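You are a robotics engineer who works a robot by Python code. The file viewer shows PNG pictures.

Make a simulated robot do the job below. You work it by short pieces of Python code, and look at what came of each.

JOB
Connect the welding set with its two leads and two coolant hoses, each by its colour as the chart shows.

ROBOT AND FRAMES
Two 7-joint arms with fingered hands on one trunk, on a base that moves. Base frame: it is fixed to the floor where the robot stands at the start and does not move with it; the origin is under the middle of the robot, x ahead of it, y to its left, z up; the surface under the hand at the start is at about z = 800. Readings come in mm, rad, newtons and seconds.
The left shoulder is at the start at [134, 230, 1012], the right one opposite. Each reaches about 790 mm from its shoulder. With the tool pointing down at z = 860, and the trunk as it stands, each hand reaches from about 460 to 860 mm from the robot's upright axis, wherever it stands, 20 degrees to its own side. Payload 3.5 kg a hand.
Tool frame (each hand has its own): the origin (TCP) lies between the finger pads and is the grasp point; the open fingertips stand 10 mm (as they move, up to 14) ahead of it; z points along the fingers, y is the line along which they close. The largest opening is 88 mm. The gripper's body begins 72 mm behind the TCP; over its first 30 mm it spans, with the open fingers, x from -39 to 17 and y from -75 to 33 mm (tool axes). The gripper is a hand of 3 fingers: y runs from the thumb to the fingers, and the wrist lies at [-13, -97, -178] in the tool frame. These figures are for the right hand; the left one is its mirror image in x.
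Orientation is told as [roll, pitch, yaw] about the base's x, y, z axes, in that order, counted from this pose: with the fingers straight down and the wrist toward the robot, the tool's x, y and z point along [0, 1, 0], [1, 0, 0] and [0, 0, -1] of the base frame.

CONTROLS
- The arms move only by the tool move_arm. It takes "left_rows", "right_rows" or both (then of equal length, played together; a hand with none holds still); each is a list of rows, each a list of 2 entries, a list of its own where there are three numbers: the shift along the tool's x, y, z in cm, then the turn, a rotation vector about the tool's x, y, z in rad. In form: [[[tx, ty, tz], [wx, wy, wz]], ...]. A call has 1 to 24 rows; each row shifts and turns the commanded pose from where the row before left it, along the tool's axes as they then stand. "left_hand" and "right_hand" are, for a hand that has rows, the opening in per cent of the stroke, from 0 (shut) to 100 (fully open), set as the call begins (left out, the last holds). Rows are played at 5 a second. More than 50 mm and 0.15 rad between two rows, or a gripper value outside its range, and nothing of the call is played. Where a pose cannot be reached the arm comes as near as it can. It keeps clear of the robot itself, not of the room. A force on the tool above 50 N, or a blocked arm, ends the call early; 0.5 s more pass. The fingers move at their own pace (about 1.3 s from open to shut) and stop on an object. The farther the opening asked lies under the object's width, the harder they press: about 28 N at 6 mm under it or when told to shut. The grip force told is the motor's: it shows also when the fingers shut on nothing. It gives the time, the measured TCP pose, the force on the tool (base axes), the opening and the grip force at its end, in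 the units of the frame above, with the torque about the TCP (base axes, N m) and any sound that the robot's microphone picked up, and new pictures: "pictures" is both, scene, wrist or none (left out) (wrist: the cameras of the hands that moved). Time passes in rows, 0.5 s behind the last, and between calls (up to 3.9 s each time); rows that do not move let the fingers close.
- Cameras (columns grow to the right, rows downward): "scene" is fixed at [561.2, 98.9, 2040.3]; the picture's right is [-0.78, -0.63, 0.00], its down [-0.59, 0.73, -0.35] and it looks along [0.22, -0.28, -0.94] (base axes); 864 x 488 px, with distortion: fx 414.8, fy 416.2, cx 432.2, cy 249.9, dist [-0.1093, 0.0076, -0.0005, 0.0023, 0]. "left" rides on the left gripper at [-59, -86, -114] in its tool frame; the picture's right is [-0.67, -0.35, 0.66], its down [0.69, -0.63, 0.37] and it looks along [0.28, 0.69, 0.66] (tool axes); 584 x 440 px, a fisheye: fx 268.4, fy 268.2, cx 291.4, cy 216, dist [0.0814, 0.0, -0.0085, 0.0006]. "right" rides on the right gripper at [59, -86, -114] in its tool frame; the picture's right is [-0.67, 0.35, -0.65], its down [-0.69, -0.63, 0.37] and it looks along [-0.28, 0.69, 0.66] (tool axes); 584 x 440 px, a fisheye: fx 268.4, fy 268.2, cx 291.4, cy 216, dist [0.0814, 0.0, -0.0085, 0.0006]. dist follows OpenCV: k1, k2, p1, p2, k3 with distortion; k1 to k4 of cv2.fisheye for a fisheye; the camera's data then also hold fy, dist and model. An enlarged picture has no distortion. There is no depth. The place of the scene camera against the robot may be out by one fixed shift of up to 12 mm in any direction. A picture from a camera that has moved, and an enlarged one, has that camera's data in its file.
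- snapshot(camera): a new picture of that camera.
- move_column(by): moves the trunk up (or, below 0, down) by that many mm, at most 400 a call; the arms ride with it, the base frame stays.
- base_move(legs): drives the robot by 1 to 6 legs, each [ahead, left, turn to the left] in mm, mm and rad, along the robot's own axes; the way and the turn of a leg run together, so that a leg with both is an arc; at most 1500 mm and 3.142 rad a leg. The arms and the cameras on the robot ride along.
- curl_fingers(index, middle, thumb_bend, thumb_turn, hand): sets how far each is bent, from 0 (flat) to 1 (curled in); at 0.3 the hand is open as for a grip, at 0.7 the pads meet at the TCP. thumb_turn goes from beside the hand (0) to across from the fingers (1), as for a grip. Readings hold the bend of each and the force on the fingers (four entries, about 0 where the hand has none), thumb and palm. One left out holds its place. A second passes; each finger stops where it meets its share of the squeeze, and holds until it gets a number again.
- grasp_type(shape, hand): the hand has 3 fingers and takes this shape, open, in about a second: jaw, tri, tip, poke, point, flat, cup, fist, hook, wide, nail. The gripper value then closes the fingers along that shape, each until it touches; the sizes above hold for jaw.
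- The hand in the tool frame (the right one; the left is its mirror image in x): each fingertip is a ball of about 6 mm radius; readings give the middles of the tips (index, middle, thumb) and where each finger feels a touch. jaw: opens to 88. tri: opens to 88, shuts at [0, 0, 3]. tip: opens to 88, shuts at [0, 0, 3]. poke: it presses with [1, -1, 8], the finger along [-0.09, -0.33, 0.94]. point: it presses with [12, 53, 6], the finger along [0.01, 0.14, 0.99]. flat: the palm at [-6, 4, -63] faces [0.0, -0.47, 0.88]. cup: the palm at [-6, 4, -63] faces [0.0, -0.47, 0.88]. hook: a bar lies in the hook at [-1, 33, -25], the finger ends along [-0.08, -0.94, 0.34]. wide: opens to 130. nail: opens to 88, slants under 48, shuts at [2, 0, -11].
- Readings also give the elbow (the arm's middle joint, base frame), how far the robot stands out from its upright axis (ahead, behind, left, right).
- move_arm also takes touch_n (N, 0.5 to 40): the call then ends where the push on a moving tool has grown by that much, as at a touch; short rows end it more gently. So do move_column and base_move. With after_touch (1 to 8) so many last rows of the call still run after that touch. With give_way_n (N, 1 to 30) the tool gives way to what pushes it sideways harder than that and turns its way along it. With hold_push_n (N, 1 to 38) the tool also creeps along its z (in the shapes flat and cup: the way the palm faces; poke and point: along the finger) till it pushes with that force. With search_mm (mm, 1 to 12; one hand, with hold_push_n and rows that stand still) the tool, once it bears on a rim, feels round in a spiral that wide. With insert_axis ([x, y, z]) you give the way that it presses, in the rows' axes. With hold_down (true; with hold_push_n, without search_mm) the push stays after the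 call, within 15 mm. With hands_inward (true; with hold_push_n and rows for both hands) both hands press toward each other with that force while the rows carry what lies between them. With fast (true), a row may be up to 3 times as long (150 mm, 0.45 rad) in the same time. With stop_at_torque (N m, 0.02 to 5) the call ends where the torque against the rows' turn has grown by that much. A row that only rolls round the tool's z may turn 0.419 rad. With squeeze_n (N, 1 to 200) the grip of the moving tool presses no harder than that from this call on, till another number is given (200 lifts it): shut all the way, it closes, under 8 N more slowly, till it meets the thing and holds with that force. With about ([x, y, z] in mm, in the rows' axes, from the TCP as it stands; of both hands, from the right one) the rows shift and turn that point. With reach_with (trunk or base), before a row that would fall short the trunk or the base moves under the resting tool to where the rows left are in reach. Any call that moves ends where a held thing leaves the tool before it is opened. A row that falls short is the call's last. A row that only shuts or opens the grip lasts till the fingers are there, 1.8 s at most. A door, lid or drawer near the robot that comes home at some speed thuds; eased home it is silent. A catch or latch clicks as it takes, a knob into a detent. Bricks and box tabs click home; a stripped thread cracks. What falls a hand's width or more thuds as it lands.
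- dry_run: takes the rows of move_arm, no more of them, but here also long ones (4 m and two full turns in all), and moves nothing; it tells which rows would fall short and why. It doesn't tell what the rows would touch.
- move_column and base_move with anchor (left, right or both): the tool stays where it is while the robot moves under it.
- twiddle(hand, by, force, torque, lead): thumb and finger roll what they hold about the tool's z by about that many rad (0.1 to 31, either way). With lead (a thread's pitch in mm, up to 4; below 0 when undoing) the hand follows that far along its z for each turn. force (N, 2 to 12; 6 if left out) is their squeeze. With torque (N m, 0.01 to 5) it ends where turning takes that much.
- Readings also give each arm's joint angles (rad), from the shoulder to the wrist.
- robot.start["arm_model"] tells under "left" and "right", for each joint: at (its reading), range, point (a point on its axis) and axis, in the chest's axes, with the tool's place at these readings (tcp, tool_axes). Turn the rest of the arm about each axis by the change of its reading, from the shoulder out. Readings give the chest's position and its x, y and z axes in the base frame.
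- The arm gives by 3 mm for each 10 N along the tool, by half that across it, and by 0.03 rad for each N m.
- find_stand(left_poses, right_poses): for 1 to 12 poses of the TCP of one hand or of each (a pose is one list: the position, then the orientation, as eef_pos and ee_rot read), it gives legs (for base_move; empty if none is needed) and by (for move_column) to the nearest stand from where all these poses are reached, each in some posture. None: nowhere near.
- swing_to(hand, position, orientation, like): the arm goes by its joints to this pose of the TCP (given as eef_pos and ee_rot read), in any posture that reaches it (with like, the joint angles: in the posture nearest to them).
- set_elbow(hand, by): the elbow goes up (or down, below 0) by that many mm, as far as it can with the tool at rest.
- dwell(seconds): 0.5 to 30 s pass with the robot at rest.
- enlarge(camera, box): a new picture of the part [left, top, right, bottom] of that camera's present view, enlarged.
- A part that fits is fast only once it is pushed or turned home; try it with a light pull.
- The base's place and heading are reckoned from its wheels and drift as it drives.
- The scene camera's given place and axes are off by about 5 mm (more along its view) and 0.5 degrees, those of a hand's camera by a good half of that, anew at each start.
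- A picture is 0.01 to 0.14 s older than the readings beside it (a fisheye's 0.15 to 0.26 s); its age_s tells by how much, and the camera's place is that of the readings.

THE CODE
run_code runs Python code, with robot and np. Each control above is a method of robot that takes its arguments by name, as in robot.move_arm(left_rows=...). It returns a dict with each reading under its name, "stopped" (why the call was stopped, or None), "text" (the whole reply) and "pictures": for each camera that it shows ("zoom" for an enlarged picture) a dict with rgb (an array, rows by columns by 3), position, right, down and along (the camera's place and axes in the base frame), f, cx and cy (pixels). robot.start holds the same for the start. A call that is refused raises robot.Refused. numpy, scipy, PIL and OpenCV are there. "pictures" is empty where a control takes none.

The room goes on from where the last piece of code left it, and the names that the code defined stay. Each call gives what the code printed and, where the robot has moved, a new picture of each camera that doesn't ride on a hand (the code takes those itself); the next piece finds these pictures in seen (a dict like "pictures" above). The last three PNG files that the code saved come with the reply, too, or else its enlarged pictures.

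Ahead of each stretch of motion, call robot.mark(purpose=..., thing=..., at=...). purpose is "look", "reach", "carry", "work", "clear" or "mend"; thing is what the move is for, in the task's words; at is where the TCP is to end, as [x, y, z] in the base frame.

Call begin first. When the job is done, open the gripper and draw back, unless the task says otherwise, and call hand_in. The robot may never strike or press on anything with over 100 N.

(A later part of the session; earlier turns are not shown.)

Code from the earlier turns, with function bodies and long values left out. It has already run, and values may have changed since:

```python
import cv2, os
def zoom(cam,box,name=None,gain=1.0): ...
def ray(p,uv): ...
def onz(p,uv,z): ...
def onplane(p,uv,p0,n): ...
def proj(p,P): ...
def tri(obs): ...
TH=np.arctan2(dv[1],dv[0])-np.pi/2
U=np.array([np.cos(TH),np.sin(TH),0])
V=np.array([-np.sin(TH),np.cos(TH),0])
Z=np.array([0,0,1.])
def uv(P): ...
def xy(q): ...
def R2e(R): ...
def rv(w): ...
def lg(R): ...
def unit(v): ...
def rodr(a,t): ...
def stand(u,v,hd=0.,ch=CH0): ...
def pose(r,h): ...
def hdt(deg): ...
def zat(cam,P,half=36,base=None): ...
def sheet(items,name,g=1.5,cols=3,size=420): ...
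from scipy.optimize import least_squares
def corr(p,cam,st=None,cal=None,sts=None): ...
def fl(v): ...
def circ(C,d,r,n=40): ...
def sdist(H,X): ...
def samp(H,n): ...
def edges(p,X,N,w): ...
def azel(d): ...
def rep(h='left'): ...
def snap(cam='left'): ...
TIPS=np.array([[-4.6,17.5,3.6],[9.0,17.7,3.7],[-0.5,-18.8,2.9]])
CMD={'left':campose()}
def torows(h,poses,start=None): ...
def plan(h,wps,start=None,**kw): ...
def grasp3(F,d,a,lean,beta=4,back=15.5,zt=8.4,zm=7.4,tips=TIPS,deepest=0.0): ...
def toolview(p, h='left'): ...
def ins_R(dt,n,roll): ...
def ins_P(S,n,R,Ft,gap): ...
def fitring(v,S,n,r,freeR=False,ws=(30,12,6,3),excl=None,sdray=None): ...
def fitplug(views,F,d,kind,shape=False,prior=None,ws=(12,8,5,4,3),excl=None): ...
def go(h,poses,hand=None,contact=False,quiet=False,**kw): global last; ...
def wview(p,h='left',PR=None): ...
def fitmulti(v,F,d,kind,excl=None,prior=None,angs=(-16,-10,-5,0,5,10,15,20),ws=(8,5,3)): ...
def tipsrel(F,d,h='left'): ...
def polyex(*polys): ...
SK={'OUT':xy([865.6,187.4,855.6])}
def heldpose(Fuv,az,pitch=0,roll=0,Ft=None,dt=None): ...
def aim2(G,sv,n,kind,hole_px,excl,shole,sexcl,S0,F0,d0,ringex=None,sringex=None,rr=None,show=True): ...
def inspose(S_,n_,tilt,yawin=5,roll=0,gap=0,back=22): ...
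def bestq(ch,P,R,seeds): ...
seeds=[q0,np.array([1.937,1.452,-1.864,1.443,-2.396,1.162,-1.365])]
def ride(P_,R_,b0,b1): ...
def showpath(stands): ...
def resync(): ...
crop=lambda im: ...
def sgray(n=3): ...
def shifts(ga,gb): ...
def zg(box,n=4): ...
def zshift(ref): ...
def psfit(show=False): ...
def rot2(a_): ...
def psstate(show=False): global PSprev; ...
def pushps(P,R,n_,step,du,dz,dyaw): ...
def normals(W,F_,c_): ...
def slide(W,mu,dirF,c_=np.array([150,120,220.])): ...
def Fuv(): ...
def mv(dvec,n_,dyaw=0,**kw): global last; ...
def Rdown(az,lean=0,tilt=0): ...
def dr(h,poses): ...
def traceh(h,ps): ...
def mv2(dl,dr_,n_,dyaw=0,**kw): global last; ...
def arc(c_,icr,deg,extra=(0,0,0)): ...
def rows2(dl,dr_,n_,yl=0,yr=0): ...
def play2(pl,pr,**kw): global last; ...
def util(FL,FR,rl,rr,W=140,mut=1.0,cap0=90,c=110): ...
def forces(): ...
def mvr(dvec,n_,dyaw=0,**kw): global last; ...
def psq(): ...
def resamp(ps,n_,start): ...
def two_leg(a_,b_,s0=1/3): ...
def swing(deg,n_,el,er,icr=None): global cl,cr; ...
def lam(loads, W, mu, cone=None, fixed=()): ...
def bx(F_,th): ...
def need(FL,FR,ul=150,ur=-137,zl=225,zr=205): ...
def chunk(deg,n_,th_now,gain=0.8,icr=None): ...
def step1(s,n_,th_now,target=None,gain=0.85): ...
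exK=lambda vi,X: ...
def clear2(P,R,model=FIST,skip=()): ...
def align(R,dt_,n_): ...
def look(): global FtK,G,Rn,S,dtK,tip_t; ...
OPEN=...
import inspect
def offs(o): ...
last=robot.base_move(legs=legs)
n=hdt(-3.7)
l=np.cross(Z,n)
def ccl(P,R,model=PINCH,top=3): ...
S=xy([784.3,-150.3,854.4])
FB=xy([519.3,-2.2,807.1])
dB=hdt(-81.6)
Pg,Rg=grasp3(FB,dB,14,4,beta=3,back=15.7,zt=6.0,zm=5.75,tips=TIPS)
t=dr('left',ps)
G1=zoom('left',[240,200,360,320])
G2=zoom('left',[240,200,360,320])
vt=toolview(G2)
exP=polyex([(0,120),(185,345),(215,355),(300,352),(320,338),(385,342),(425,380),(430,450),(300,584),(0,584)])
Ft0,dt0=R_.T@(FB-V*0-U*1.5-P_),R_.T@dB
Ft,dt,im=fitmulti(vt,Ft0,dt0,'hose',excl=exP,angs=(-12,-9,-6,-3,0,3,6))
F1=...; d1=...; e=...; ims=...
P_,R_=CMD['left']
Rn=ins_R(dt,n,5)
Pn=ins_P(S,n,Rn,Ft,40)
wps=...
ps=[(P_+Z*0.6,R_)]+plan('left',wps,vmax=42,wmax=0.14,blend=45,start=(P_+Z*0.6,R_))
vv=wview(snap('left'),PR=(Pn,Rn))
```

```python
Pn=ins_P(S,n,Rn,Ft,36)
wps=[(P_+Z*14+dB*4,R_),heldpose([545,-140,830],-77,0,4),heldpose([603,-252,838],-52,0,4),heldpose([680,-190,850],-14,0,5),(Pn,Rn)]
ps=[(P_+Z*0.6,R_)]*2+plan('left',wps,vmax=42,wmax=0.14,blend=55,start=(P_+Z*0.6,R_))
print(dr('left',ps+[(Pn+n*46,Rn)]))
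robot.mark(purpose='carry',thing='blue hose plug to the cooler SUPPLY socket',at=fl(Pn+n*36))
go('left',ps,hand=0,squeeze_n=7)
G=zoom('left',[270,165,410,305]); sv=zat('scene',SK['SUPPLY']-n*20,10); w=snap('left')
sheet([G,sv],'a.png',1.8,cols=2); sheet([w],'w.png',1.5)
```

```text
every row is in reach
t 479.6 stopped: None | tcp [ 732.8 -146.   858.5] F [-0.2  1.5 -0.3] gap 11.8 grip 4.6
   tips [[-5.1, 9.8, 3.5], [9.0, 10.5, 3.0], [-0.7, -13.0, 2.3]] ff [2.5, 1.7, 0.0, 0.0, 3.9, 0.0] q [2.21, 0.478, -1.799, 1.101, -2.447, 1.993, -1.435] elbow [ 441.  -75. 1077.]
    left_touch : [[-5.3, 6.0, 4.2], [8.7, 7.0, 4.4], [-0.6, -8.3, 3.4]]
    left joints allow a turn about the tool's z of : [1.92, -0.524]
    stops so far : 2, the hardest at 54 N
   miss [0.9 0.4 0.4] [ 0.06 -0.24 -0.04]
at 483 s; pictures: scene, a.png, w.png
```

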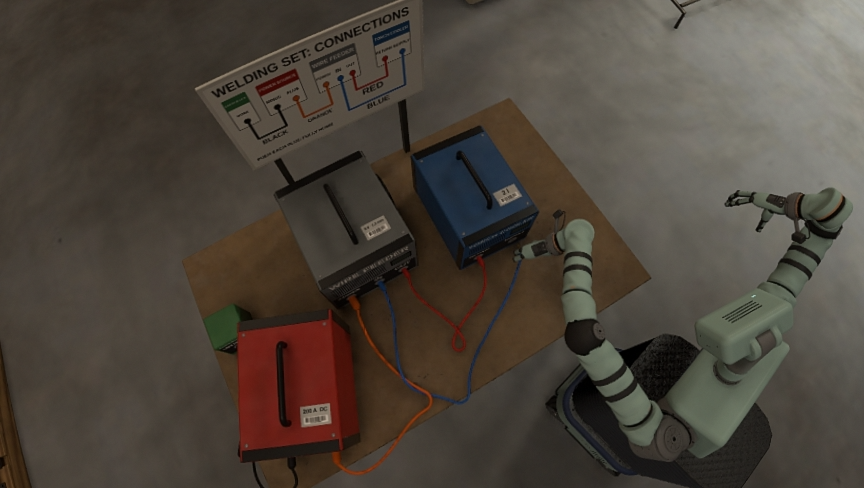

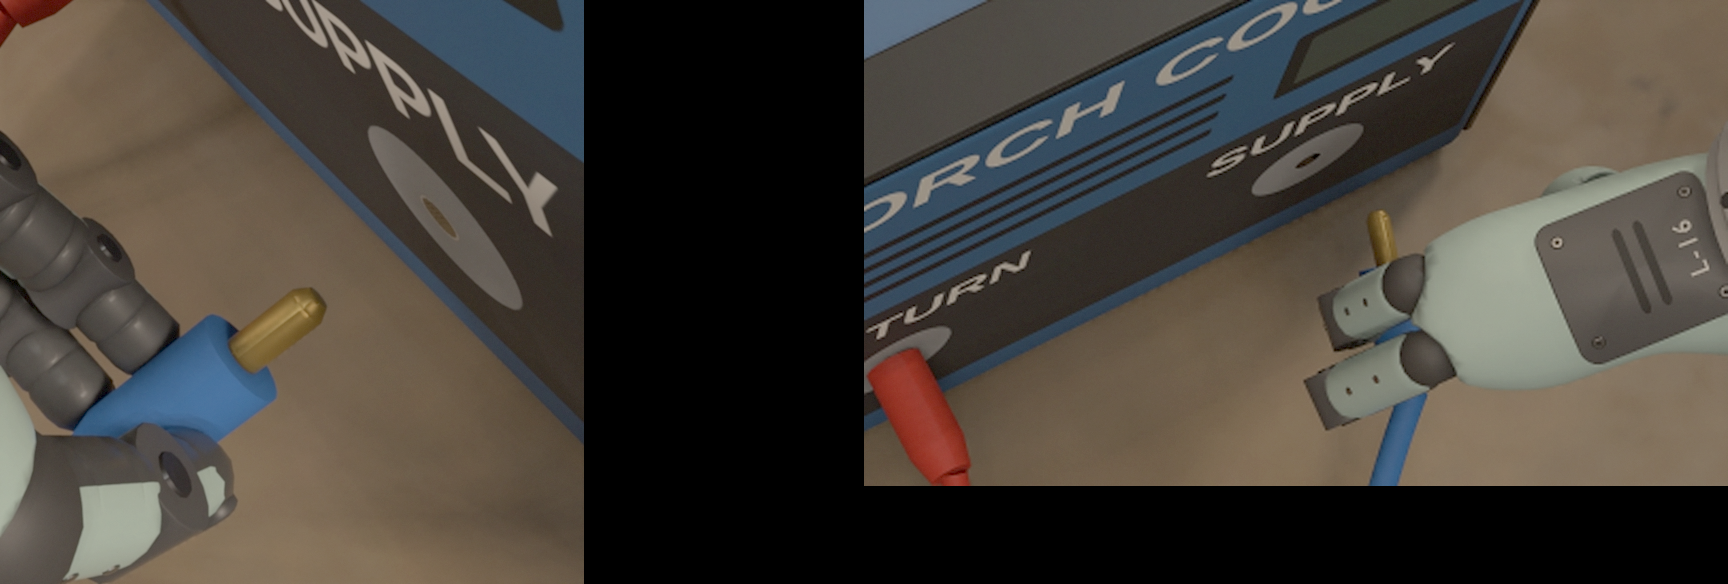

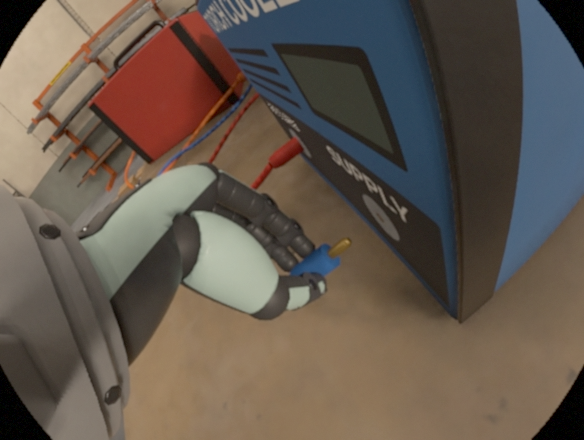

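```python
G=zoom('left',[270,165,410,305]); sv=zat('scene',SK['SUPPLY']-n*20,10)
exQ=polyex([(0,390),(35,432),(130,430),(150,420),(205,440),(235,470),(238,520),(150,584),(0,584)])
sexQ=polyex([(450,300),(520,268),(560,250),(600,215),(864,140),(864,486),(440,486)])
P_,R_=CMD['left']; F0,d0=P_+R_@Ft,R_@dt; d0=rodr(-l,np.radians(15))@d0; F0=F0+Z*3
S1,Ft1,dt1=aim2(G,sv,n,'hose',(440,217),exQ,(1308-864,160),sexQ,S,F0,d0,rr=16.35)
print(Ft1.round(1),dt1.round(3),'tilt',np.degrees(np.arctan2(dt1[2],-dt1[0])).round(1))
Fh,dh,im=fitmulti(toolview(G),Ft1,dt1,'hose',excl=exQ,angs=(8,12,16,20,24,28)); print(Fh.round(1),dh.round(3),azel(R_@dh))
sheet([im],'b.png',1.8)
```

```text
socket [ 782.7 -154.5  858.4] err 0.46 0.13 scene hole px [[442.9 159.3]]
joint: tip-socket (ahead,left,up) [-21.    8.2   1. ] pin yaw,pitch [ 9.5 12.5]
crossed: tip-socket (ahead,left,up) [-20.8   7.    2.6] pin yaw,pitch [ 3.2 19.8]
   rays [0.3, 0.3]
tips(along,left,up) [[-8.2, 10.7, 3.4], [-21.9, 13.8, 4.4], [-16.5, -11.0, 3.8]]
[-15.1   0.5   6.1] [-0.984  0.174 -0.027] tilt -1.6
scores [(8, 46, 0.27), (12, 42, 0.2), (16, 40, 0.18), (20, 39, 0.27), (24, 37, 0.21), (28, 43, 0.25)]
[ 1.4 31.  48.5] [-0.986  0.139  0.09 ] (1.2, 9.4)
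at 484 s; pictures: a1.png, b.png
```

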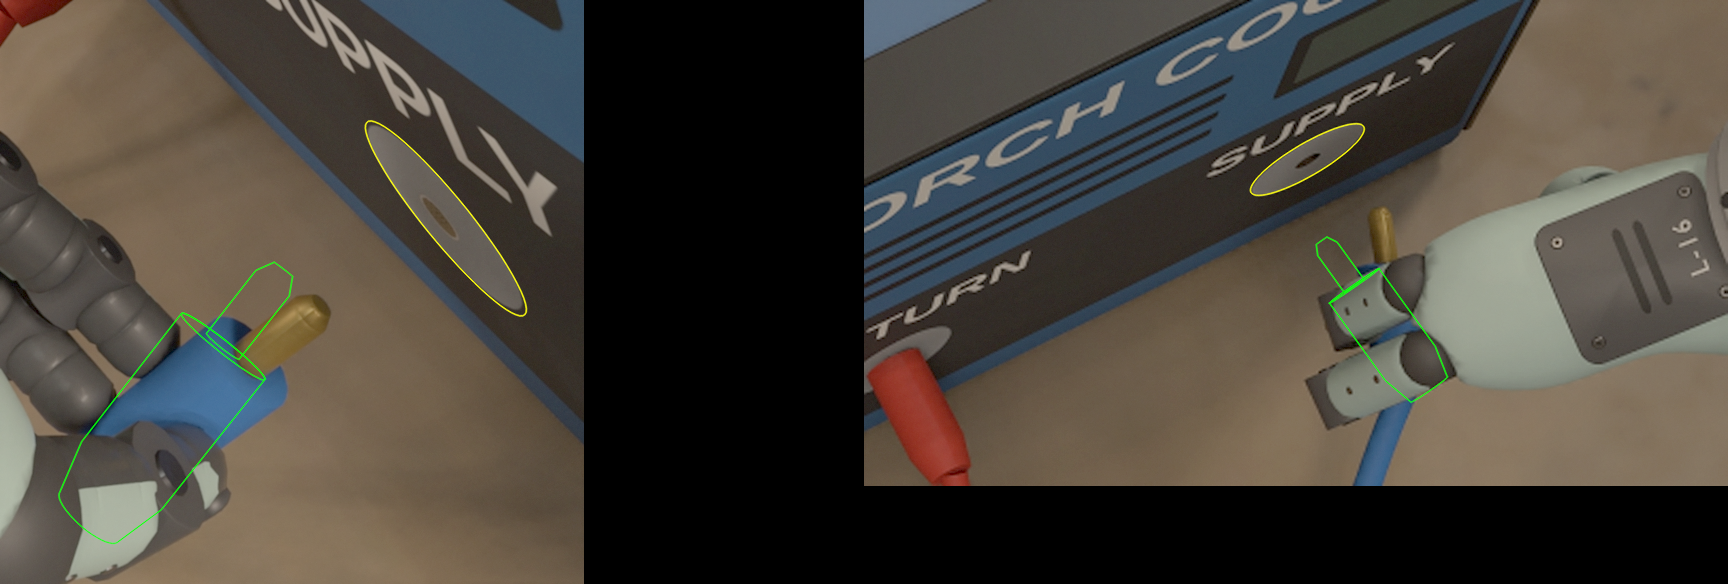

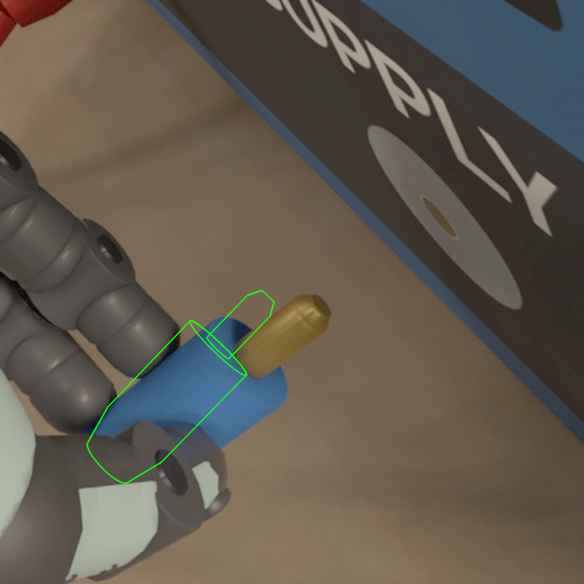

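```python
v=wview(G); print(proj(v,S).round(1))
o=np.array(v['position']); S1=o+ray(v,(439.5,217.5))[0]*np.linalg.norm(S-o); print(uv(S1).round(1))
S2,imr,e=fitring(v,S1,n,16.35,ws=(3,3)); print(uv(S2).round(1),e)
vs=corr(sv,'scene'); vs['position']=vs['position']-(onplane(vs,(443,159.5),S1,vs['along'])-S1)
A,e1=tri([(v,(252,364)),(vs,(522,268))]); B,e2=tri([(v,(318,306)),(vs,(516,211))]); print(uv(A).round(1),uv(B).round(1),e1,e2,azel(unit(B-A)),np.linalg.norm(B-A))
d0=unit(B-A); F0=B-d0*14
F,d,_,ims,e=fitplug([v,vs],F0,d0,'hose',excl=lambda vi,X:(exQ if vi==0 else sexQ)(0,X),ws=(10,6,4,3,3)); print(uv(F).round(1),azel(d),e)
Fh,dh,im=fitmulti(v,F,d,'hose',excl=exQ,angs=(20,26,32,38,44)); print(uv(Fh).round(1),azel(dh))
print(tipsrel(F,d))
sheet(ims,'a.png',1.8,cols=2); sheet([im,imr],'b.png',1.8,cols=2)
```

```text
[[438.6 210.7]]
[ 783.8 -150.9  853.8]
[ 782.9 -153.8  857.9] 0.57603815066148
[ 749.6 -151.2  854.8] [ 761.4 -155.9  861.9] [0.7, 0.7] [0.6, 0.6] (-21.8, 29.1) 14.590825673743261
[ 750.  -151.8  857. ] (-19.5, 21.8) 0.0898171221214709
scores [(20, 154, 0.06), (26, 169, 0.05), (32, 168, 0.08), (38, 148, 0.08), (44, 125, 0.09)]
[ 750.2 -150.2  854.9] (-18.1, 20.3)
[[-13.9, 11.4, 5.9], [-27.6, 9.1, 8.3], [-13.8, -11.8, 3.8]]
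at 484 s; pictures: a.png, b.png
```

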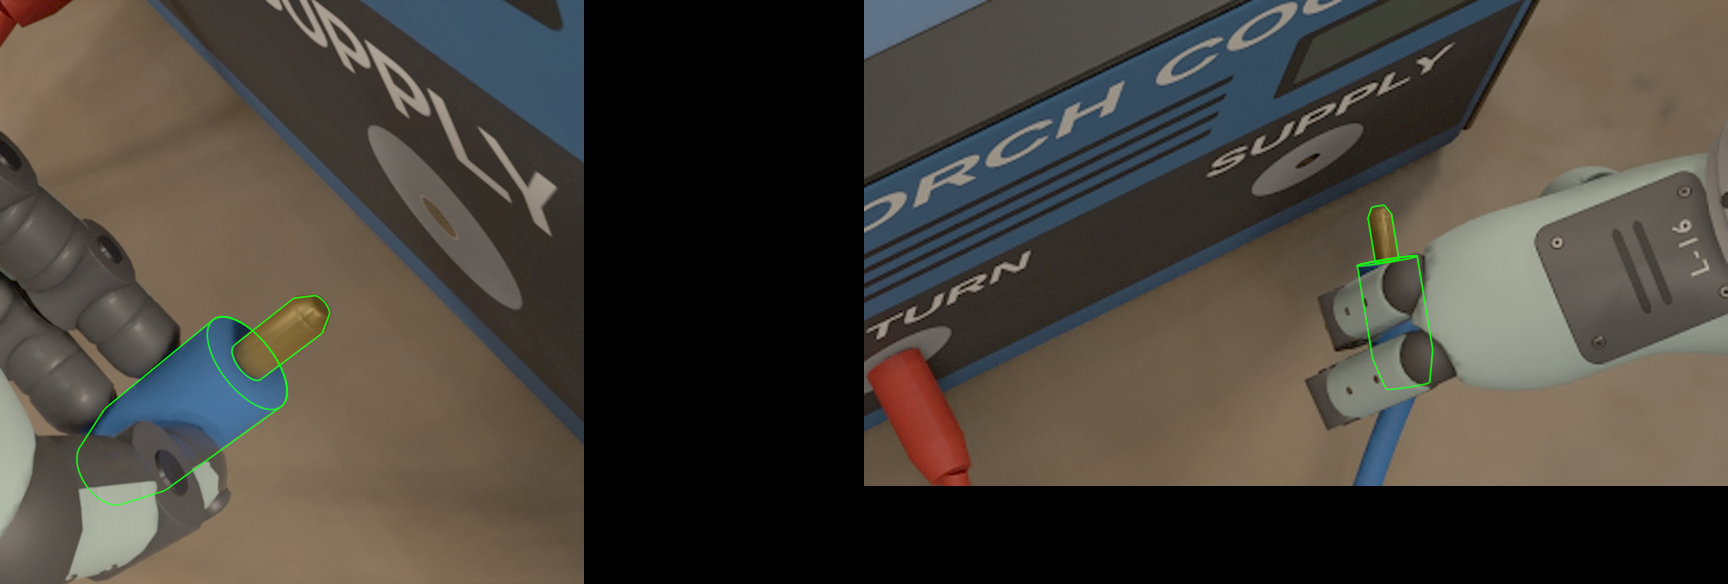

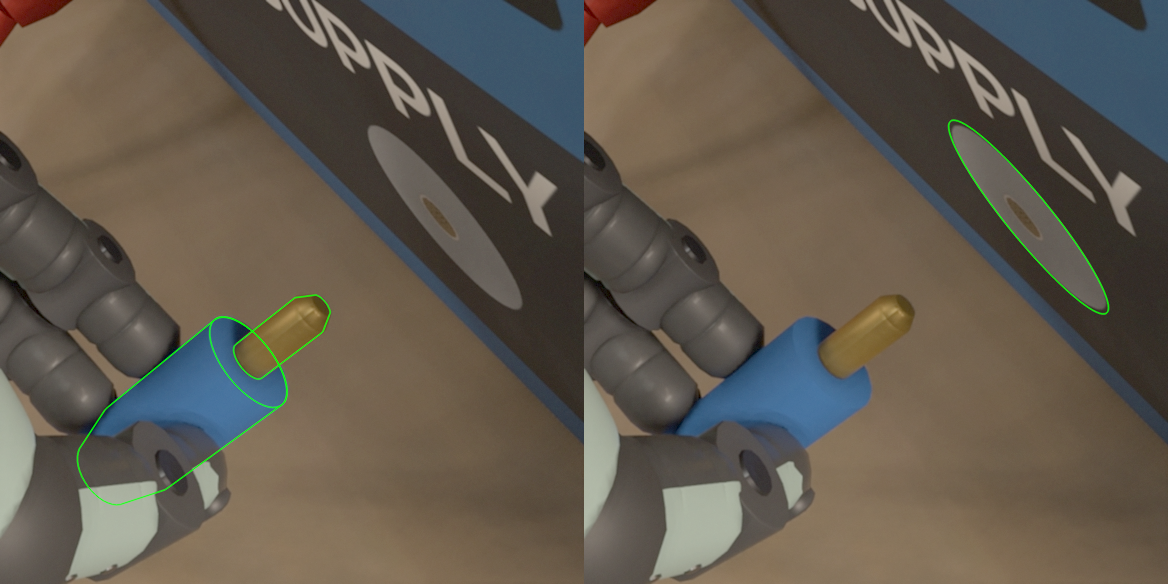

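```python
vs=corr(sv,'scene'); Rz=rodr(Z,np.radians(-0.9)); S0s=onz(vs,(443,159.5),853.8)
vs['position']=S1+Rz@(vs['position']-S0s); vs['right'],vs['down'],vs['along']=[Rz@np.array(vs[k]) for k in ('right','down','along')]
print(proj(vs,S1))
F,d,_,ims,e=fitplug([v,vs],F,d,'hose',excl=lambda vi,X:(exQ if vi==0 else sexQ)(0,X),ws=(5,4,3,3)); 
rel=lambda X:np.array([(X-S1)@n,(X-S1)@l,(X-S1)[2]]).round(2)
print('joint',rel(F+14*d),azel(d),e)
f=[fitplug([p],F,d,'hose',excl=x,ws=(4,3),prior=lambda F_,d_,p=p:np.r_[(F_-F)@unit(F-p['position'])/0.05,(d_-d)@unit(F-p['position'])/0.005]) for p,x in ((v,exQ),(vs,sexQ))]
X,er=tri([(p,proj(p,q[0]+q[1]*14)[0]) for p,q in zip((v,vs),f)]); nn=[np.cross(q[1],unit(q[0]-p['position'])) for p,q in zip((v,vs),f)]; dn=unit(np.cross(*nn)); dn*=np.sign(dn@d); print('crossed',rel(X),azel(dn),er)
tipW=(X+F+14*d)/2; dW=unit(d*2+dn); P_,R_=CMD['left']; tip_t=R_.T@(tipW-P_); dt2=R_.T@dW; print(azel(dW),tip_t)
def ent(s,yw,pt,ro,off=(0.5,-0.5)):
    Rr_=rodr(Z,np.radians(yw))@rodr(l,np.radians(pt))@rodr(dW,np.radians(ro))@R_; d_=Rr_@dt2
    return (S1+n*1.0+d_*s+l*off[0]+Z*off[1]-Rr_@tip_t,Rr_)
seq=[(-5,4,4,3),(-2.5,4.5,4.5,3.5),(0,5,5,4),(1.5,6,6,4.5),(2.5,7.5,8,5),(3.5,9,10,6),(4.5,10,11.5,7),(5.2,10.5,12,7)]
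for a in seq:
    p_=ent(*a); print(a,azel(p_[1]@dt2),rel(p_[0]+p_[1]@tip_t),uv(p_[0]).round(1),ccl(*p_,top=4))
```

```text
[[443.  159.5]]
joint [-21.14  -6.32   7.92] (-19.8, 21.9) 0.08419314845342557
crossed [-21.23  -6.29   7.82] (-20.1, 22.3) [0.2, 0.2]
(-19.9, 22.1) [-30.406  -7.065   3.709]
(-5, 4, 4, 3) (-15.5, 18.2) [-3.65  1.47 -2.06] [ 749.9 -141.1  850.7] [(17.3, 14), (19.1, 15), (23.2, 12), (24.0, 0)]
(-2.5, 4.5, 4.5, 3.5) (-15.0, 17.7) [-1.34  0.97 -1.26] [ 752.  -142.1  851.8] [(15.9, 14), (20.0, 15), (21.9, 0), (23.4, 3)]
(0, 5, 5, 4) (-14.4, 17.3) [ 1.   0.5 -0.5] [ 754.2 -143.1  852.8] [(15.0, 14), (19.8, 0), (21.2, 3), (21.2, 15)]
(1.5, 6, 6, 4.5) (-13.4, 16.3) [ 2.42  0.26 -0.08] [ 755.5 -144.   853.8] [(14.6, 14), (18.8, 0), (19.8, 3), (19.8, 6)]
(2.5, 7.5, 8, 5) (-11.7, 14.4) [3.4  0.16 0.12] [ 756.3 -145.1  855. ] [(14.7, 14), (15.9, 9), (16.3, 7), (17.4, 6)]
(3.5, 9, 10, 6) (-10.1, 12.4) [4.4  0.12 0.25] [ 757.2 -146.1  856.2] [(10.5, 9), (12.4, 7), (14.6, 8), (14.9, 6)]
(4.5, 10, 11.5, 7) (-9.0, 11.0) [5.4  0.09 0.36] [ 758.2 -146.9  857.1] [(6.6, 9), (9.3, 7), (11.2, 8), (12.7, 6)]
(5.2, 10.5, 12, 7) (-8.5, 10.5) [6.1  0.07 0.45] [ 758.8 -147.3  857.4] [(4.7, 9), (7.8, 7), (9.6, 8), (11.6, 6)]
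at 484 s; pictures: none, as the robot has not moved
```

```python
S=S1.copy()
seq=[(-5,4,4,3),(-2.3,4.5,4.5,3.5),(0.2,5,5,4),(1.9,6.5,6.7,4.7),(3.2,8.5,9.3,5.7),(4.3,10,11.2,6.7),(5.0,10.5,12,7)]
e0=ent(*seq[0]); ps=resamp([e0],2,CMD['left'])+[ent(*a) for a in seq[1:]]
robot.mark(purpose='carry',thing='blue hose plug into the cooler SUPPLY socket',at=fl(ps[-1][0]))
rows=torows('left',ps); last=robot.move_arm(left_rows=rows,touch_n=3.5); first=last
last=robot.move_arm(left_rows=[[[0,0,0],[0,0,0]]],left_hand=0,squeeze_n=3.5)
G=zoom('left',[270,175,410,315]); sv=zoom('scene',[500,232,536,252])
print(first['text'][:900]); rep('left')
if first['stopped']: resync()
else: CMD['left']=ps[-1]
e_=pose(last,'left')[0]+pose(last,'left')[1]@tip_t-S; print('tip',np.round([e_@n,e_@l,e_[2]],1))
sheet([G,sv],'a.png',1.8,cols=2)
```

```text
t: 486.3
left_eef_pos: [653.8, -409.3, 855.5]
left_ee_rot: [-0.15, -0.161, 1.222]
left_wrist_force: [-0.6, 0.1, 0.1]
left_wrist_torque: [-0.03, 0.0, -0.03]
left_finger_gap: 0.4
left_gripper_force: 0.0
left_shape: jaw
left_bend: [0.7, 0.7, 0.69, 1.0]
left_finger forces: [0.0, 0.0, 0.0, 0.0, 0.0, 0.0]
left_fingertips: [[-5.4, 4.3, 3.6], [8.8, 6.3, 2.2], [-0.1, -8.0, 3.5]]
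left_joint angles: [2.107, 0.049, -1.927, 0.229, -2.407, 2.086, -1.885]
left_elbow: [341.2, -335.5, 1009.7]
left hand out of reach, approached as far as the arm can: row 6 (row 6: the arm is stretched; short by 3.0 mm and 0.052 rad)
right_eef_pos: [211.3, -741.5, 1120.5]
right_ee_rot: [0.012, -0.001, -0.169]
right_wrist_force: [-0.7, 0.5, -1.3]
right_wrist_torque: [0.01, -0.01, -0.03]
right_finger_gap: 88.2
right_gripper_force: 0.2
right_shape: jaw
right_bend: [0.3, 0.3, 0.3, 0.97]
right_finger forces: [0.1, 0.0, 0.1, 0.1
t 487.1 stopped: None | tcp [ 757.8 -144.   855.3] F [-0.5 -0.1  0.2] gap 0.1 grip 4.2
   tips [[-4.6, 2.9, 3.1], [9.2, 1.3, 2.6], [1.4, -3.6, 2.3]] ff [0.1, 0.1, 0.0, 0.0, 0.1, 0.1] q [2.107, 0.049, -1.927, 0.229, -2.405, 2.086, -1.885] elbow [ 440. -189. 1010.]
    left_mean force : [-0.1, -0.14, -0.12]
    right_mean force : [0.11, -0.11, 0.15]
    left joints allow a turn about the tool's z of : [0.0, 0.0]
    stops so far : 2, the hardest at 54 N
base [  62. -369.] 12.2
tip [4.8 0.8 1.2]
at 487 s; pictures: scene, a.png
```

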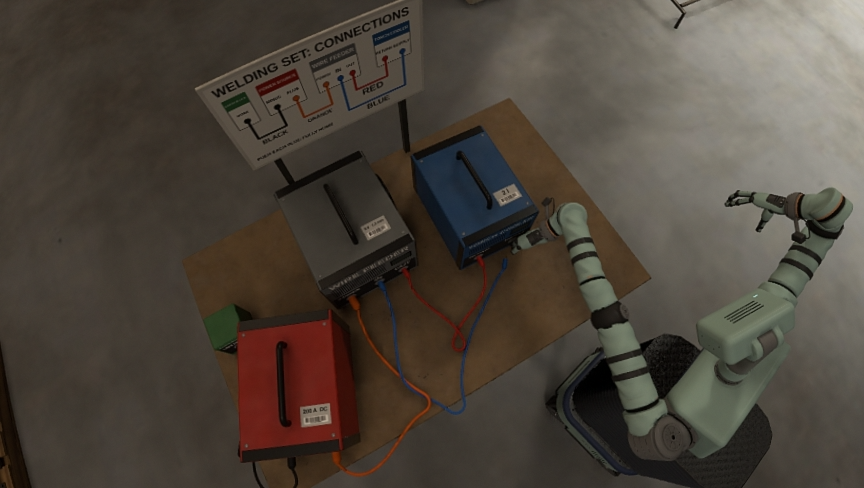

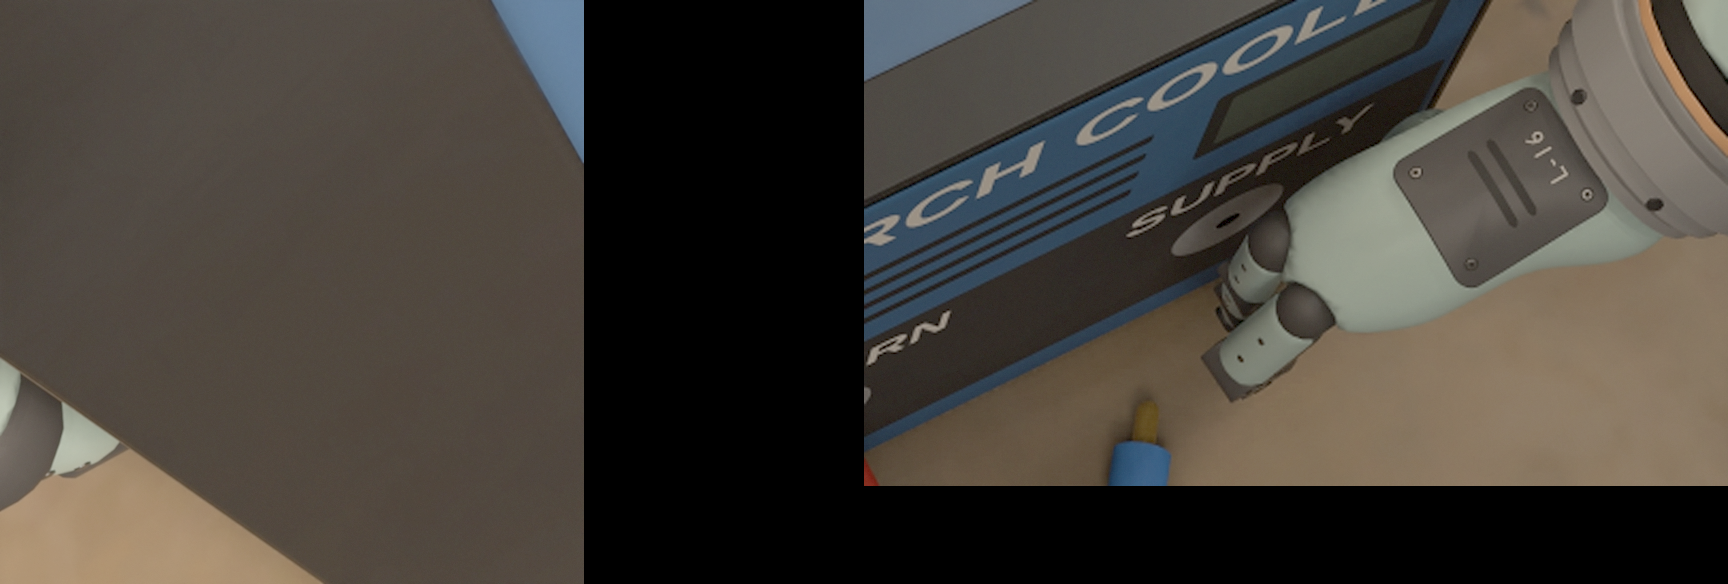

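```python
print([ln for ln in first['text'].split('\n') if not ln.startswith(('left_','right_'))])
s=snap('scene'); za=zoom('scene',[480,245,534,275]); zb=zoom('scene',[370,225,600,430])
sheet([za,zb],'a.png',1.6,cols=2); w=snap('left'); pr=snap('right'); sheet([w,pr],'b.png',1.5,cols=2)
```

```text
['t: 486.3', 'left hand out of reach, approached as far as the arm can: row 6 (row 6: the arm is stretched; short by 3.0 mm and 0.052 rad)', "left joints allow a turn about the tool's z of: [0.0, 0.0]", 'trunk travel left (down, up): [-88.0, 366.0]', 'robot x, y, heading: [-75.9, -366.7, -0.159]', 'stands out: [757.0, 257.0, 310.0, 588.0]', 'chest position: [2.3, -379.1, 994.9]', 'chest axes: [[0.9261, -0.1461, -0.3479], [0.1565, 0.9877, 0.002], [0.3433, -0.0563, 0.9375]]', 'stops so far: 2, the hardest at 54 N', 'stopped in row 7 (left hand): the held thing left the tool; the commanded pose is now the measured one']
at 487 s; pictures: a.png, b.png
```

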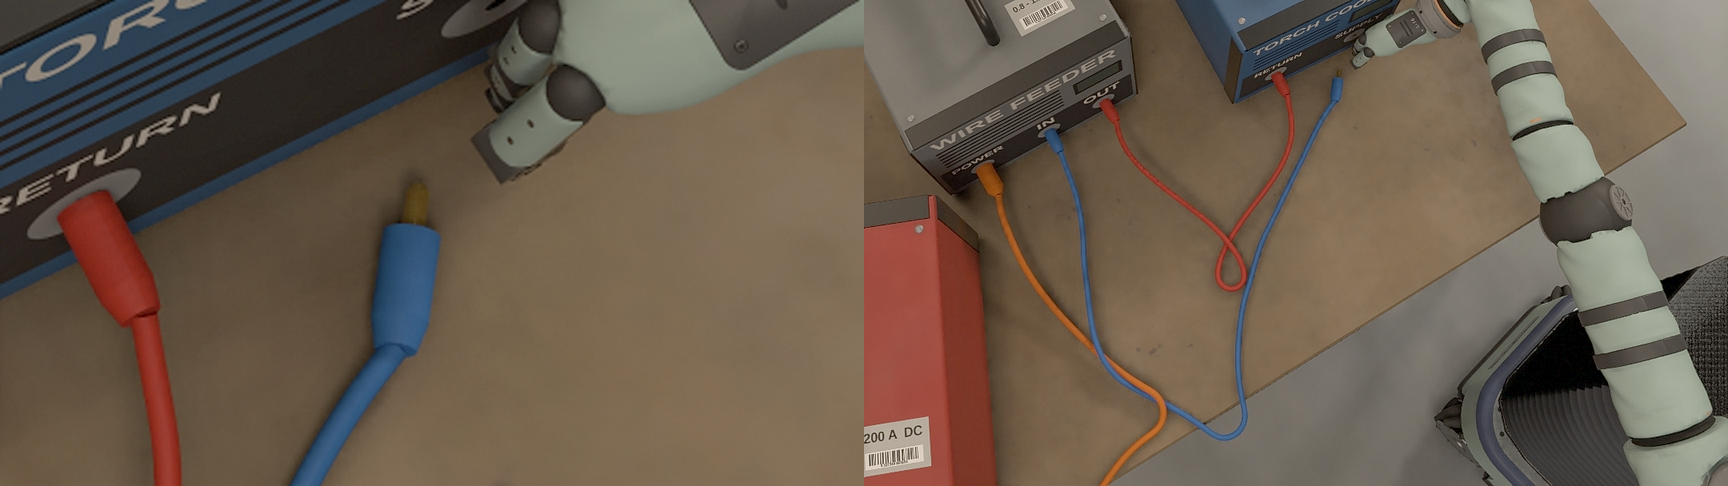

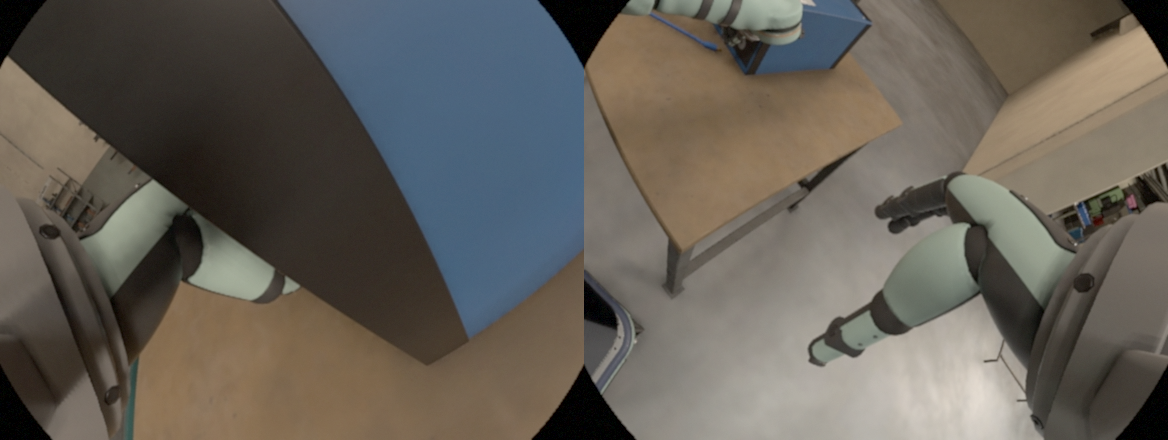

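```python
v_old,vs_old=v,vs
def sview(p,Sr,dth=-0.9):
    q=corr(p,'scene'); Rz=rodr(Z,np.radians(dth)); q['position']=Sr+Rz@(np.array(q['position'])-S0s); q['right'],q['down'],q['along']=[Rz@np.array(q[k]) for k in ('right','down','along')]; return q
va=sview(za,S)
F0=onz(va,(412,229),807.2); d0=unit(onz(va,(417,180),807.2)-F0)
F,d,_,ims,e=fitplug([va],F0,d0,'hose',ws=(8,6,4,3),prior=lambda F_,d_:np.array([(F_[2]-807.2)/0.05,d_[2]/0.003])); print(uv(F).round(1),azel(d),e)
FB,dB=F,unit(d*[1,1,0])
print('hose',[uv(onz(va,p_,804)).round(0).tolist() for p_ in [(398,355),(340,425),(305,485)]],'red',[uv(onz(va,p_,z_)).round(0).tolist() for p_,z_ in [((143,318),852),((160,400),840),((167,485),828)]])
Pg,Rg=grasp3(FB,dB,16,7,beta=3,back=15,zt=5.5,zm=6.3,tips=TIPS); print(uv(Pg),ccl(Pg,Rg))
tests=[(Pg,Rg),inspose(S,n,16,3,7,26,15),inspose(S,n,16,3,7,-6,15),inspose(S,n,3,-7,10,8,15),inspose(S,n,31,3,0,-8,17)]
for st in [(62,-369,12.2),(120,-369,12.2),(140,-369,12.2),(140,-352,12.2),(155,-349,12.2)]:
    ch=stand(st[0],st[1],np.radians(st[2])); print(st,[(None if b is None else (round(float(b[0]),2),round(float(b[1][3]),2))) for b in (bestq(ch,a,b_,seeds) for a,b_ in tests)])
sheet(ims,'a.png',1.6)
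```

```text
[ 752.7 -112.4  807.2] (-42.0, -0.0) 0.008346074986604371
hose [[728.0, -92.0, 804.0], [720.0, -68.0, 804.0], [711.0, -51.0, 804.0]] red [[759.0, -27.0, 852.0], [742.0, -22.0, 840.0], [724.0, -15.0, 828.0]]
depth 3.3 tip z [10.4  6.6  5.6] rel [[-8.7, 16.9, 3.2], [-21.7, 18.3, -0.6], [-14.7, -18.8, -1.6]]
[ 741.285 -102.637  810.474] [(22.7, 3), (24.8, 5), (26.7, 0)]
(62, -369, 12.2) [(0.5, 1.48), (0.58, 1.01), (0.61, 0.68), None, (0.58, 1.12)]
(120, -369, 12.2) [(0.4, 1.78), (0.57, 1.4), (0.59, 1.2), (0.56, 0.81), (0.55, 1.48)]
(140, -369, 12.2) [(0.37, 1.87), (0.58, 1.51), (0.57, 1.33), (0.56, 1.0), (0.55, 1.59)]
(140, -352, 12.2) [(0.38, 1.86), (0.59, 1.48), (0.59, 1.29), (0.58, 0.95), (0.55, 1.56)]
(155, -349, 12.2) [(0.36, 1.93), (0.58, 1.55), (0.58, 1.38), (0.57, 1.06), (0.55, 1.63)]
at 487 s; pictures: a.png
```

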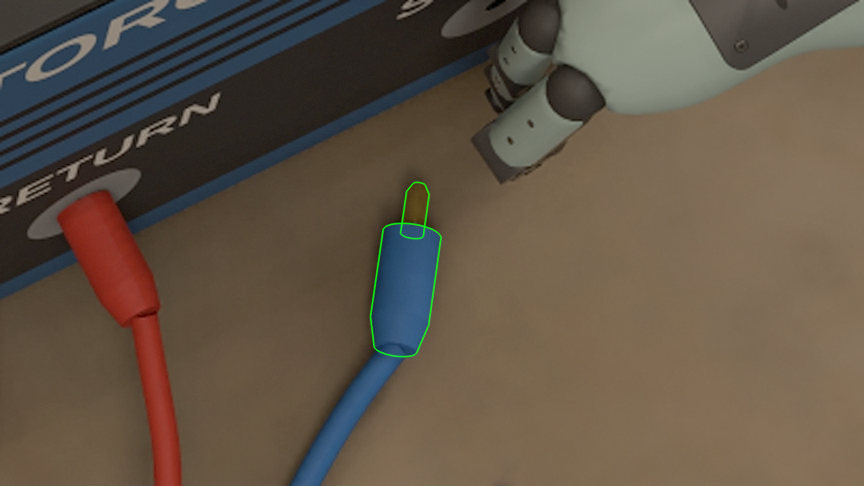

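```python
import time
from scipy import ndimage as ndi
def gold(p,c,rad):
    im=cv2.GaussianBlur(p['rgb'].astype(np.float32),(0,0),1.2)+1; R_,G_,B_=im[...,0],im[...,1],im[...,2]
    yy,xx=np.mgrid[:im.shape[0],:im.shape[1]]; win=(xx-c[0])**2+(yy-c[1])**2<rad**2
    m=(B_/R_<0.30)&(G_/R_>0.5)&(R_>18)&win; m=ndi.binary_fill_holes(ndi.binary_closing(ndi.binary_opening(m,iterations=1),iterations=3))
    lab,k=ndi.label(m)
    if k==0: return None
    i=1+np.argmax(ndi.sum(m,lab,range(1,k+1))); return np.c_[xx[lab==i],yy[lab==i]].astype(float)
def pinaxis(p,F0,d0,radmm=22):
    c=proj(p,F0+7*d0)[0]; sc=np.linalg.norm(np.diff(proj(p,[F0,F0+np.array(p['right'])]),axis=0)); X=gold(p,c,radmm*sc)
    if X is None or len(X)<25*sc*sc: return None
    m=X.mean(0); w,E=np.linalg.eigh(np.cov((X-m).T)); a=E[:,1]; a*=np.sign(a@(proj(p,F0+14*d0)[0]-c)); t=(X-m)@a
    return m+a*(np.percentile(t,99.7)-0.5*sc),a,sc
def hexcl(p,P,R,tips,kind):
    # outline of thumb (hand camera) or of the fingers and the back of the hand (scene camera), as discs
    T=np.array(tips,float)
    if kind=='hand': cs=[(T[2],7.5),(T[2]+[0,-7,-8],9),(T[2]+[0,-14,-18],10),((0,-34,-35),13),((0,-38,-55),20)]
    else: cs=[((x,y,z),r) for x in (-6,9) for y,z,r in ((12,2,7),(21,-10,7.5),(28,-24,8),(28,-38,8),(27,-50,9))]+[((2,24,-66),18),((3,5,-78),21),((5,-20,-90),23)]
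    C=np.array([P+R@np.array(c,float) for c,r in cs]); q=proj(p,C); rr=np.array([r for c,r in cs])*np.linalg.norm(proj(p,C+np.array(p['right']))-q,axis=1)
    return (lambda X:(np.linalg.norm(X[:,None]-q[None],axis=2)<rr[None]).any(1)),q,rr
def ring2(v,S,n,ex=None):
    a,b=np.array(v['right']),np.array(v['down']); x=np.zeros(2)
    for w in (14,7,4):
        H=proj(v,circ(S+a*x[0]+b*x[1],n,16.35,80)); X,N=samp(H,80); E,ok=edges(v,X,N,w); E=E[ok]
        sol=least_squares(lambda x:sdist(proj(v,circ(S+a*x[0]+b*x[1],n,16.35,120)),E),x,loss='soft_l1',f_scale=2.0); x=sol.x
    return S+a*x[0]+b*x[1],float(np.median(np.abs(sol.fun)))
def auto(v,sv,P,R,tips,Sp,F0,d0):
    t0=time.time(); S_,er=ring2(v,Sp,n); vs=sview(sv,S_) if 'raw' not in sv else sv
    A=pinaxis(v,F0,d0); B=pinaxis(vs,F0,d0)
    if A is None or B is None: return None
    tip,gap=tri([(v,A[0]),(vs,B[0])]); nn=[np.cross(ray(p,q[0])[0],ray(p,q[0]-q[1]*40)[0]) for p,q in ((v,A),(vs,B))]; d=unit(np.cross(*nn)); d*=np.sign(d@d0)
    e1=hexcl(v,P,R,tips,'hand'); e2=hexcl(vs,P,R,tips,'scene')
    F,d2,_,ims,e=fitplug([v,vs],tip-14*d,d,'hose',excl=lambda vi,X:(e1 if vi==0 else e2)[0](X),ws=(8,5,3))
    for im,ee in zip(ims,(e1,e2)):
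        for c,r in zip(ee[1],ee[2]): cv2.circle(im,(int(c[0]),int(c[1])),int(r),(255,0,255),1)
    cv2.polylines(ims[0],[np.round(proj(v,circ(S_,n,16.35,60))*8).astype(np.int32)],True,(255,255,0),1,cv2.LINE_AA,3); cv2.polylines(ims[1],[np.round(proj(vs,circ(S_,n,16.35,60))*8).astype(np.int32)],True,(255,255,0),1,cv2.LINE_AA,3)
    r_=lambda X:np.array([(X-S_)@n,(X-S_)@l,(X-S_)[2]]).round(1)
    print('socket',uv(S_).round(1),round(er,2),'| colour tip',r_(tip),azel(d),gap,'| fit tip',r_(F+14*d2),azel(d2),round(e,2),'| %.2f s'%(time.time()-t0))
    ok=(np.linalg.norm(S_-Sp)<3.0) and er<2.5 and max(gap)<1.3 and e<0.2 and np.linalg.norm(F+14*d2-tip)<1.8
    return dict(ok=ok,S=S_,F=F,d=d2,ims=ims)
vo=dict(vs_old); vo['raw']=1
o=auto(v_old,vo,P_,R_,[[-5.1,9.8,3.5],[9.0,10.5,3.0],[-0.7,-13.0,2.3]],xy([784.3,-150.3,854.4]),P_+R_@Ft,R_@dt)
print(o and o['ok'])
if o: sheet(o['ims'],'a.png',1.8,cols=2)
for p,px in ((v_old,[(290,332),(310,312),(380,400),(330,250)]),(vs_old,[(518,235),(516,220),(560,200),(480,230)])): print([p['rgb'][y,x].tolist() for x,y in px])
```

```text
socket [ 784.1 -150.8  853.8] 1.03 | colour tip [-21.8  -6.1   7.3] (-20.3, 21.4) [0.4, 0.4] | fit tip [-21.4  -6.4   8. ] (-19.8, 22.0) 0.09 | 1.16 s
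True
[[72, 50, 16], [107, 78, 31], [64, 47, 32], [57, 42, 29]]
[[73, 52, 18], [67, 44, 11], [58, 46, 33], [35, 27, 20]]
at 487 s; pictures: a.png
```

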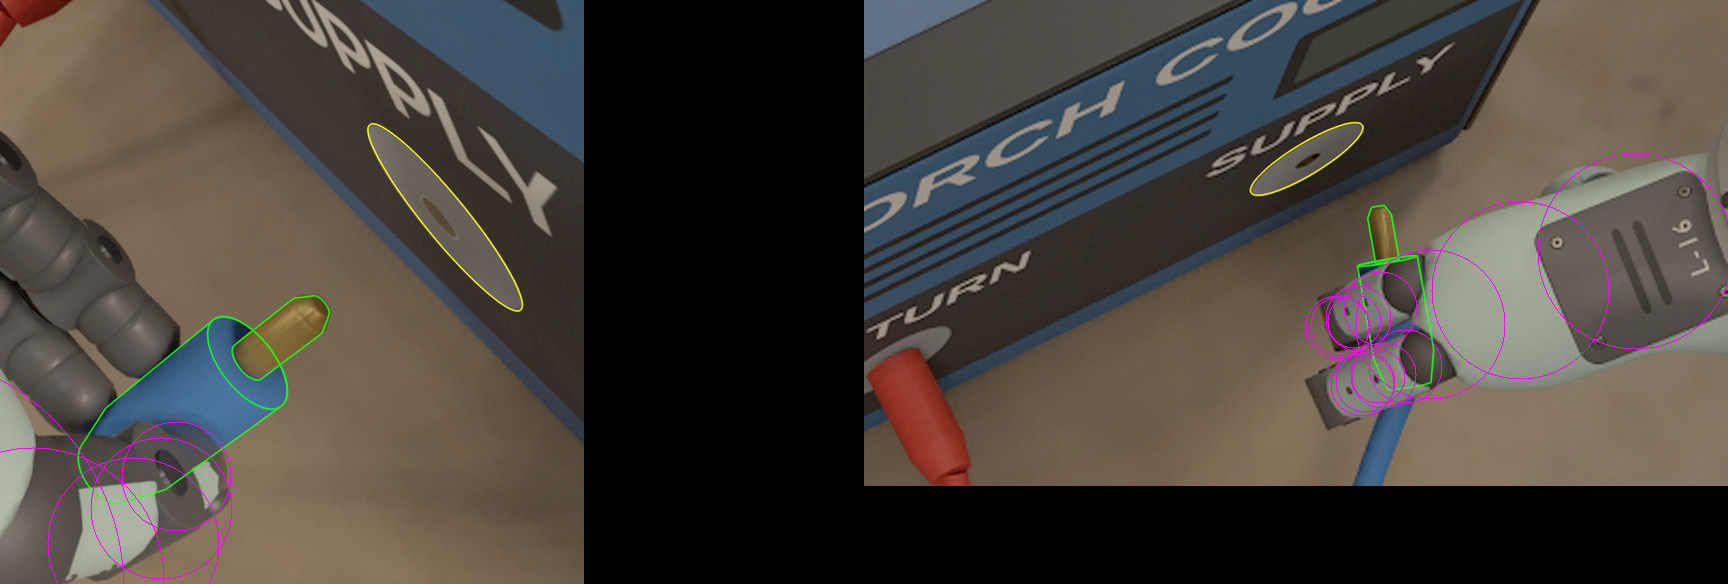

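```python
src=inspect.getsource(gold).replace('B_/R_<0.30','B_/R_<0.36'); exec(src)
resync(); Pq,Rq=CMD['left']; print(uv(Pq))
hdg=np.degrees(last['robot x, y, heading'][2]-TH); Ph=Pg+Z*30; Ppre=Ph-80*hdt(hdg)
w=lg(Rg@Rq.T)
ps=plan('left',[(Pq-n*35+Z*2,rv(w*0.12)@Rq),(Ppre,Rg)],vmax=28,wmax=0.14,blend=30)
for a,b in ps: print(uv(a).round(0),ccl(a,b,OPEN,top=2))
print(dr('left',ps))
print(ccl(Ph,Rg,OPEN))
```

```text
base [  62. -369.] 12.2
[ 757.589 -144.13   854.711]
[ 745. -143.  855.] [(19.6, 14), (26.9, 12)]
[ 723. -141.  856.] [(35.5, 12), (45.0, 13)]
[ 711. -137.  853.] [(53.5, 12), (57.9, 0)]
[ 700. -133.  851.] [(65.2, 0), (68.3, 3)]
[ 689. -129.  848.] [(72.8, 0), (75.5, 3)]
[ 679. -125.  845.] [(80.7, 0), (82.8, 3)]
[ 668. -121.  842.] [(88.9, 0), (90.3, 3)]
[ 663. -120.  840.] [(92.9, 0), (94.0, 3)]
every row is in reach
[(15.9, 0), (17.0, 3), (26.0, 1)]
at 487 s; pictures: scene
```

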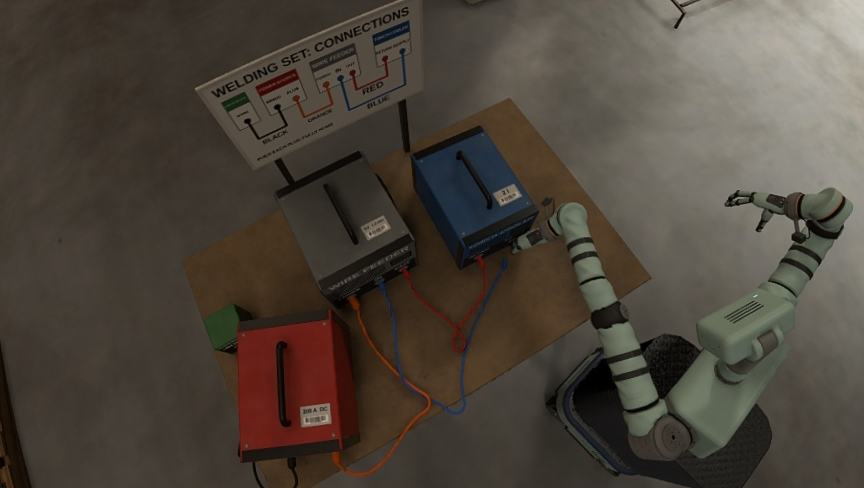

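```python
robot.mark(purpose='mend',thing='blue hose plug that slipped onto the table',at=fl(Pg))
go('left',ps,hand=25,squeeze_n=200)
zA=zat('left',S,half=25); vA=wview(zA); gA=zat('left',FB-dB*8,half=35); vgA=wview(gA)
last=robot.base_move(legs=[[76,0,0]]); print(last['stopped']); resync(); rep('left')
G1=zoom('left',[245,205,385,345]); zS2=zat('left',S,half=45); sheet([G1,zS2,zA],'a.png',1.6,cols=3)
```

```text
t 489.1 stopped: None | tcp [ 658.8 -119.2  839.2] F [ 0.3 -0.5  0. ] gap 21.2 grip 0.0
   tips [[-5.2, 17.0, 3.8], [8.6, 15.3, 4.3], [0.4, -18.8, 1.4]] ff [0.0, 0.0, 0.0, 0.0, 0.1, 0.0] q [2.192, 0.981, -1.822, 1.916, -2.606, 1.511, -1.337] elbow [ 374.   60. 1105.]
    left joints allow a turn about the tool's z of : [4.014, -5.061]
    stops so far : 2, the hardest at 54 N
   miss [-4.3  0.5 -0.5] [ 0.04  0.22 -0.03]
None
base [ 137. -348.] 12.4
t 490.7 stopped: None | tcp [ 731.3 -103.4  841.4] F [-0.4 -0.7 -0.3] gap 21.2 grip 0.0
   tips [[-5.2, 17.0, 3.8], [8.6, 15.3, 4.3], [0.4, -18.8, 1.4]] ff [0.0, 0.0, 0.1, 0.0, 0.0, 0.0] q [2.194, 0.981, -1.822, 1.92, -2.606, 1.515, -1.337] elbow [ 449.   77. 1108.]
    stops so far : 2, the hardest at 54 N
at 491 s; pictures: scene, a.png
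```

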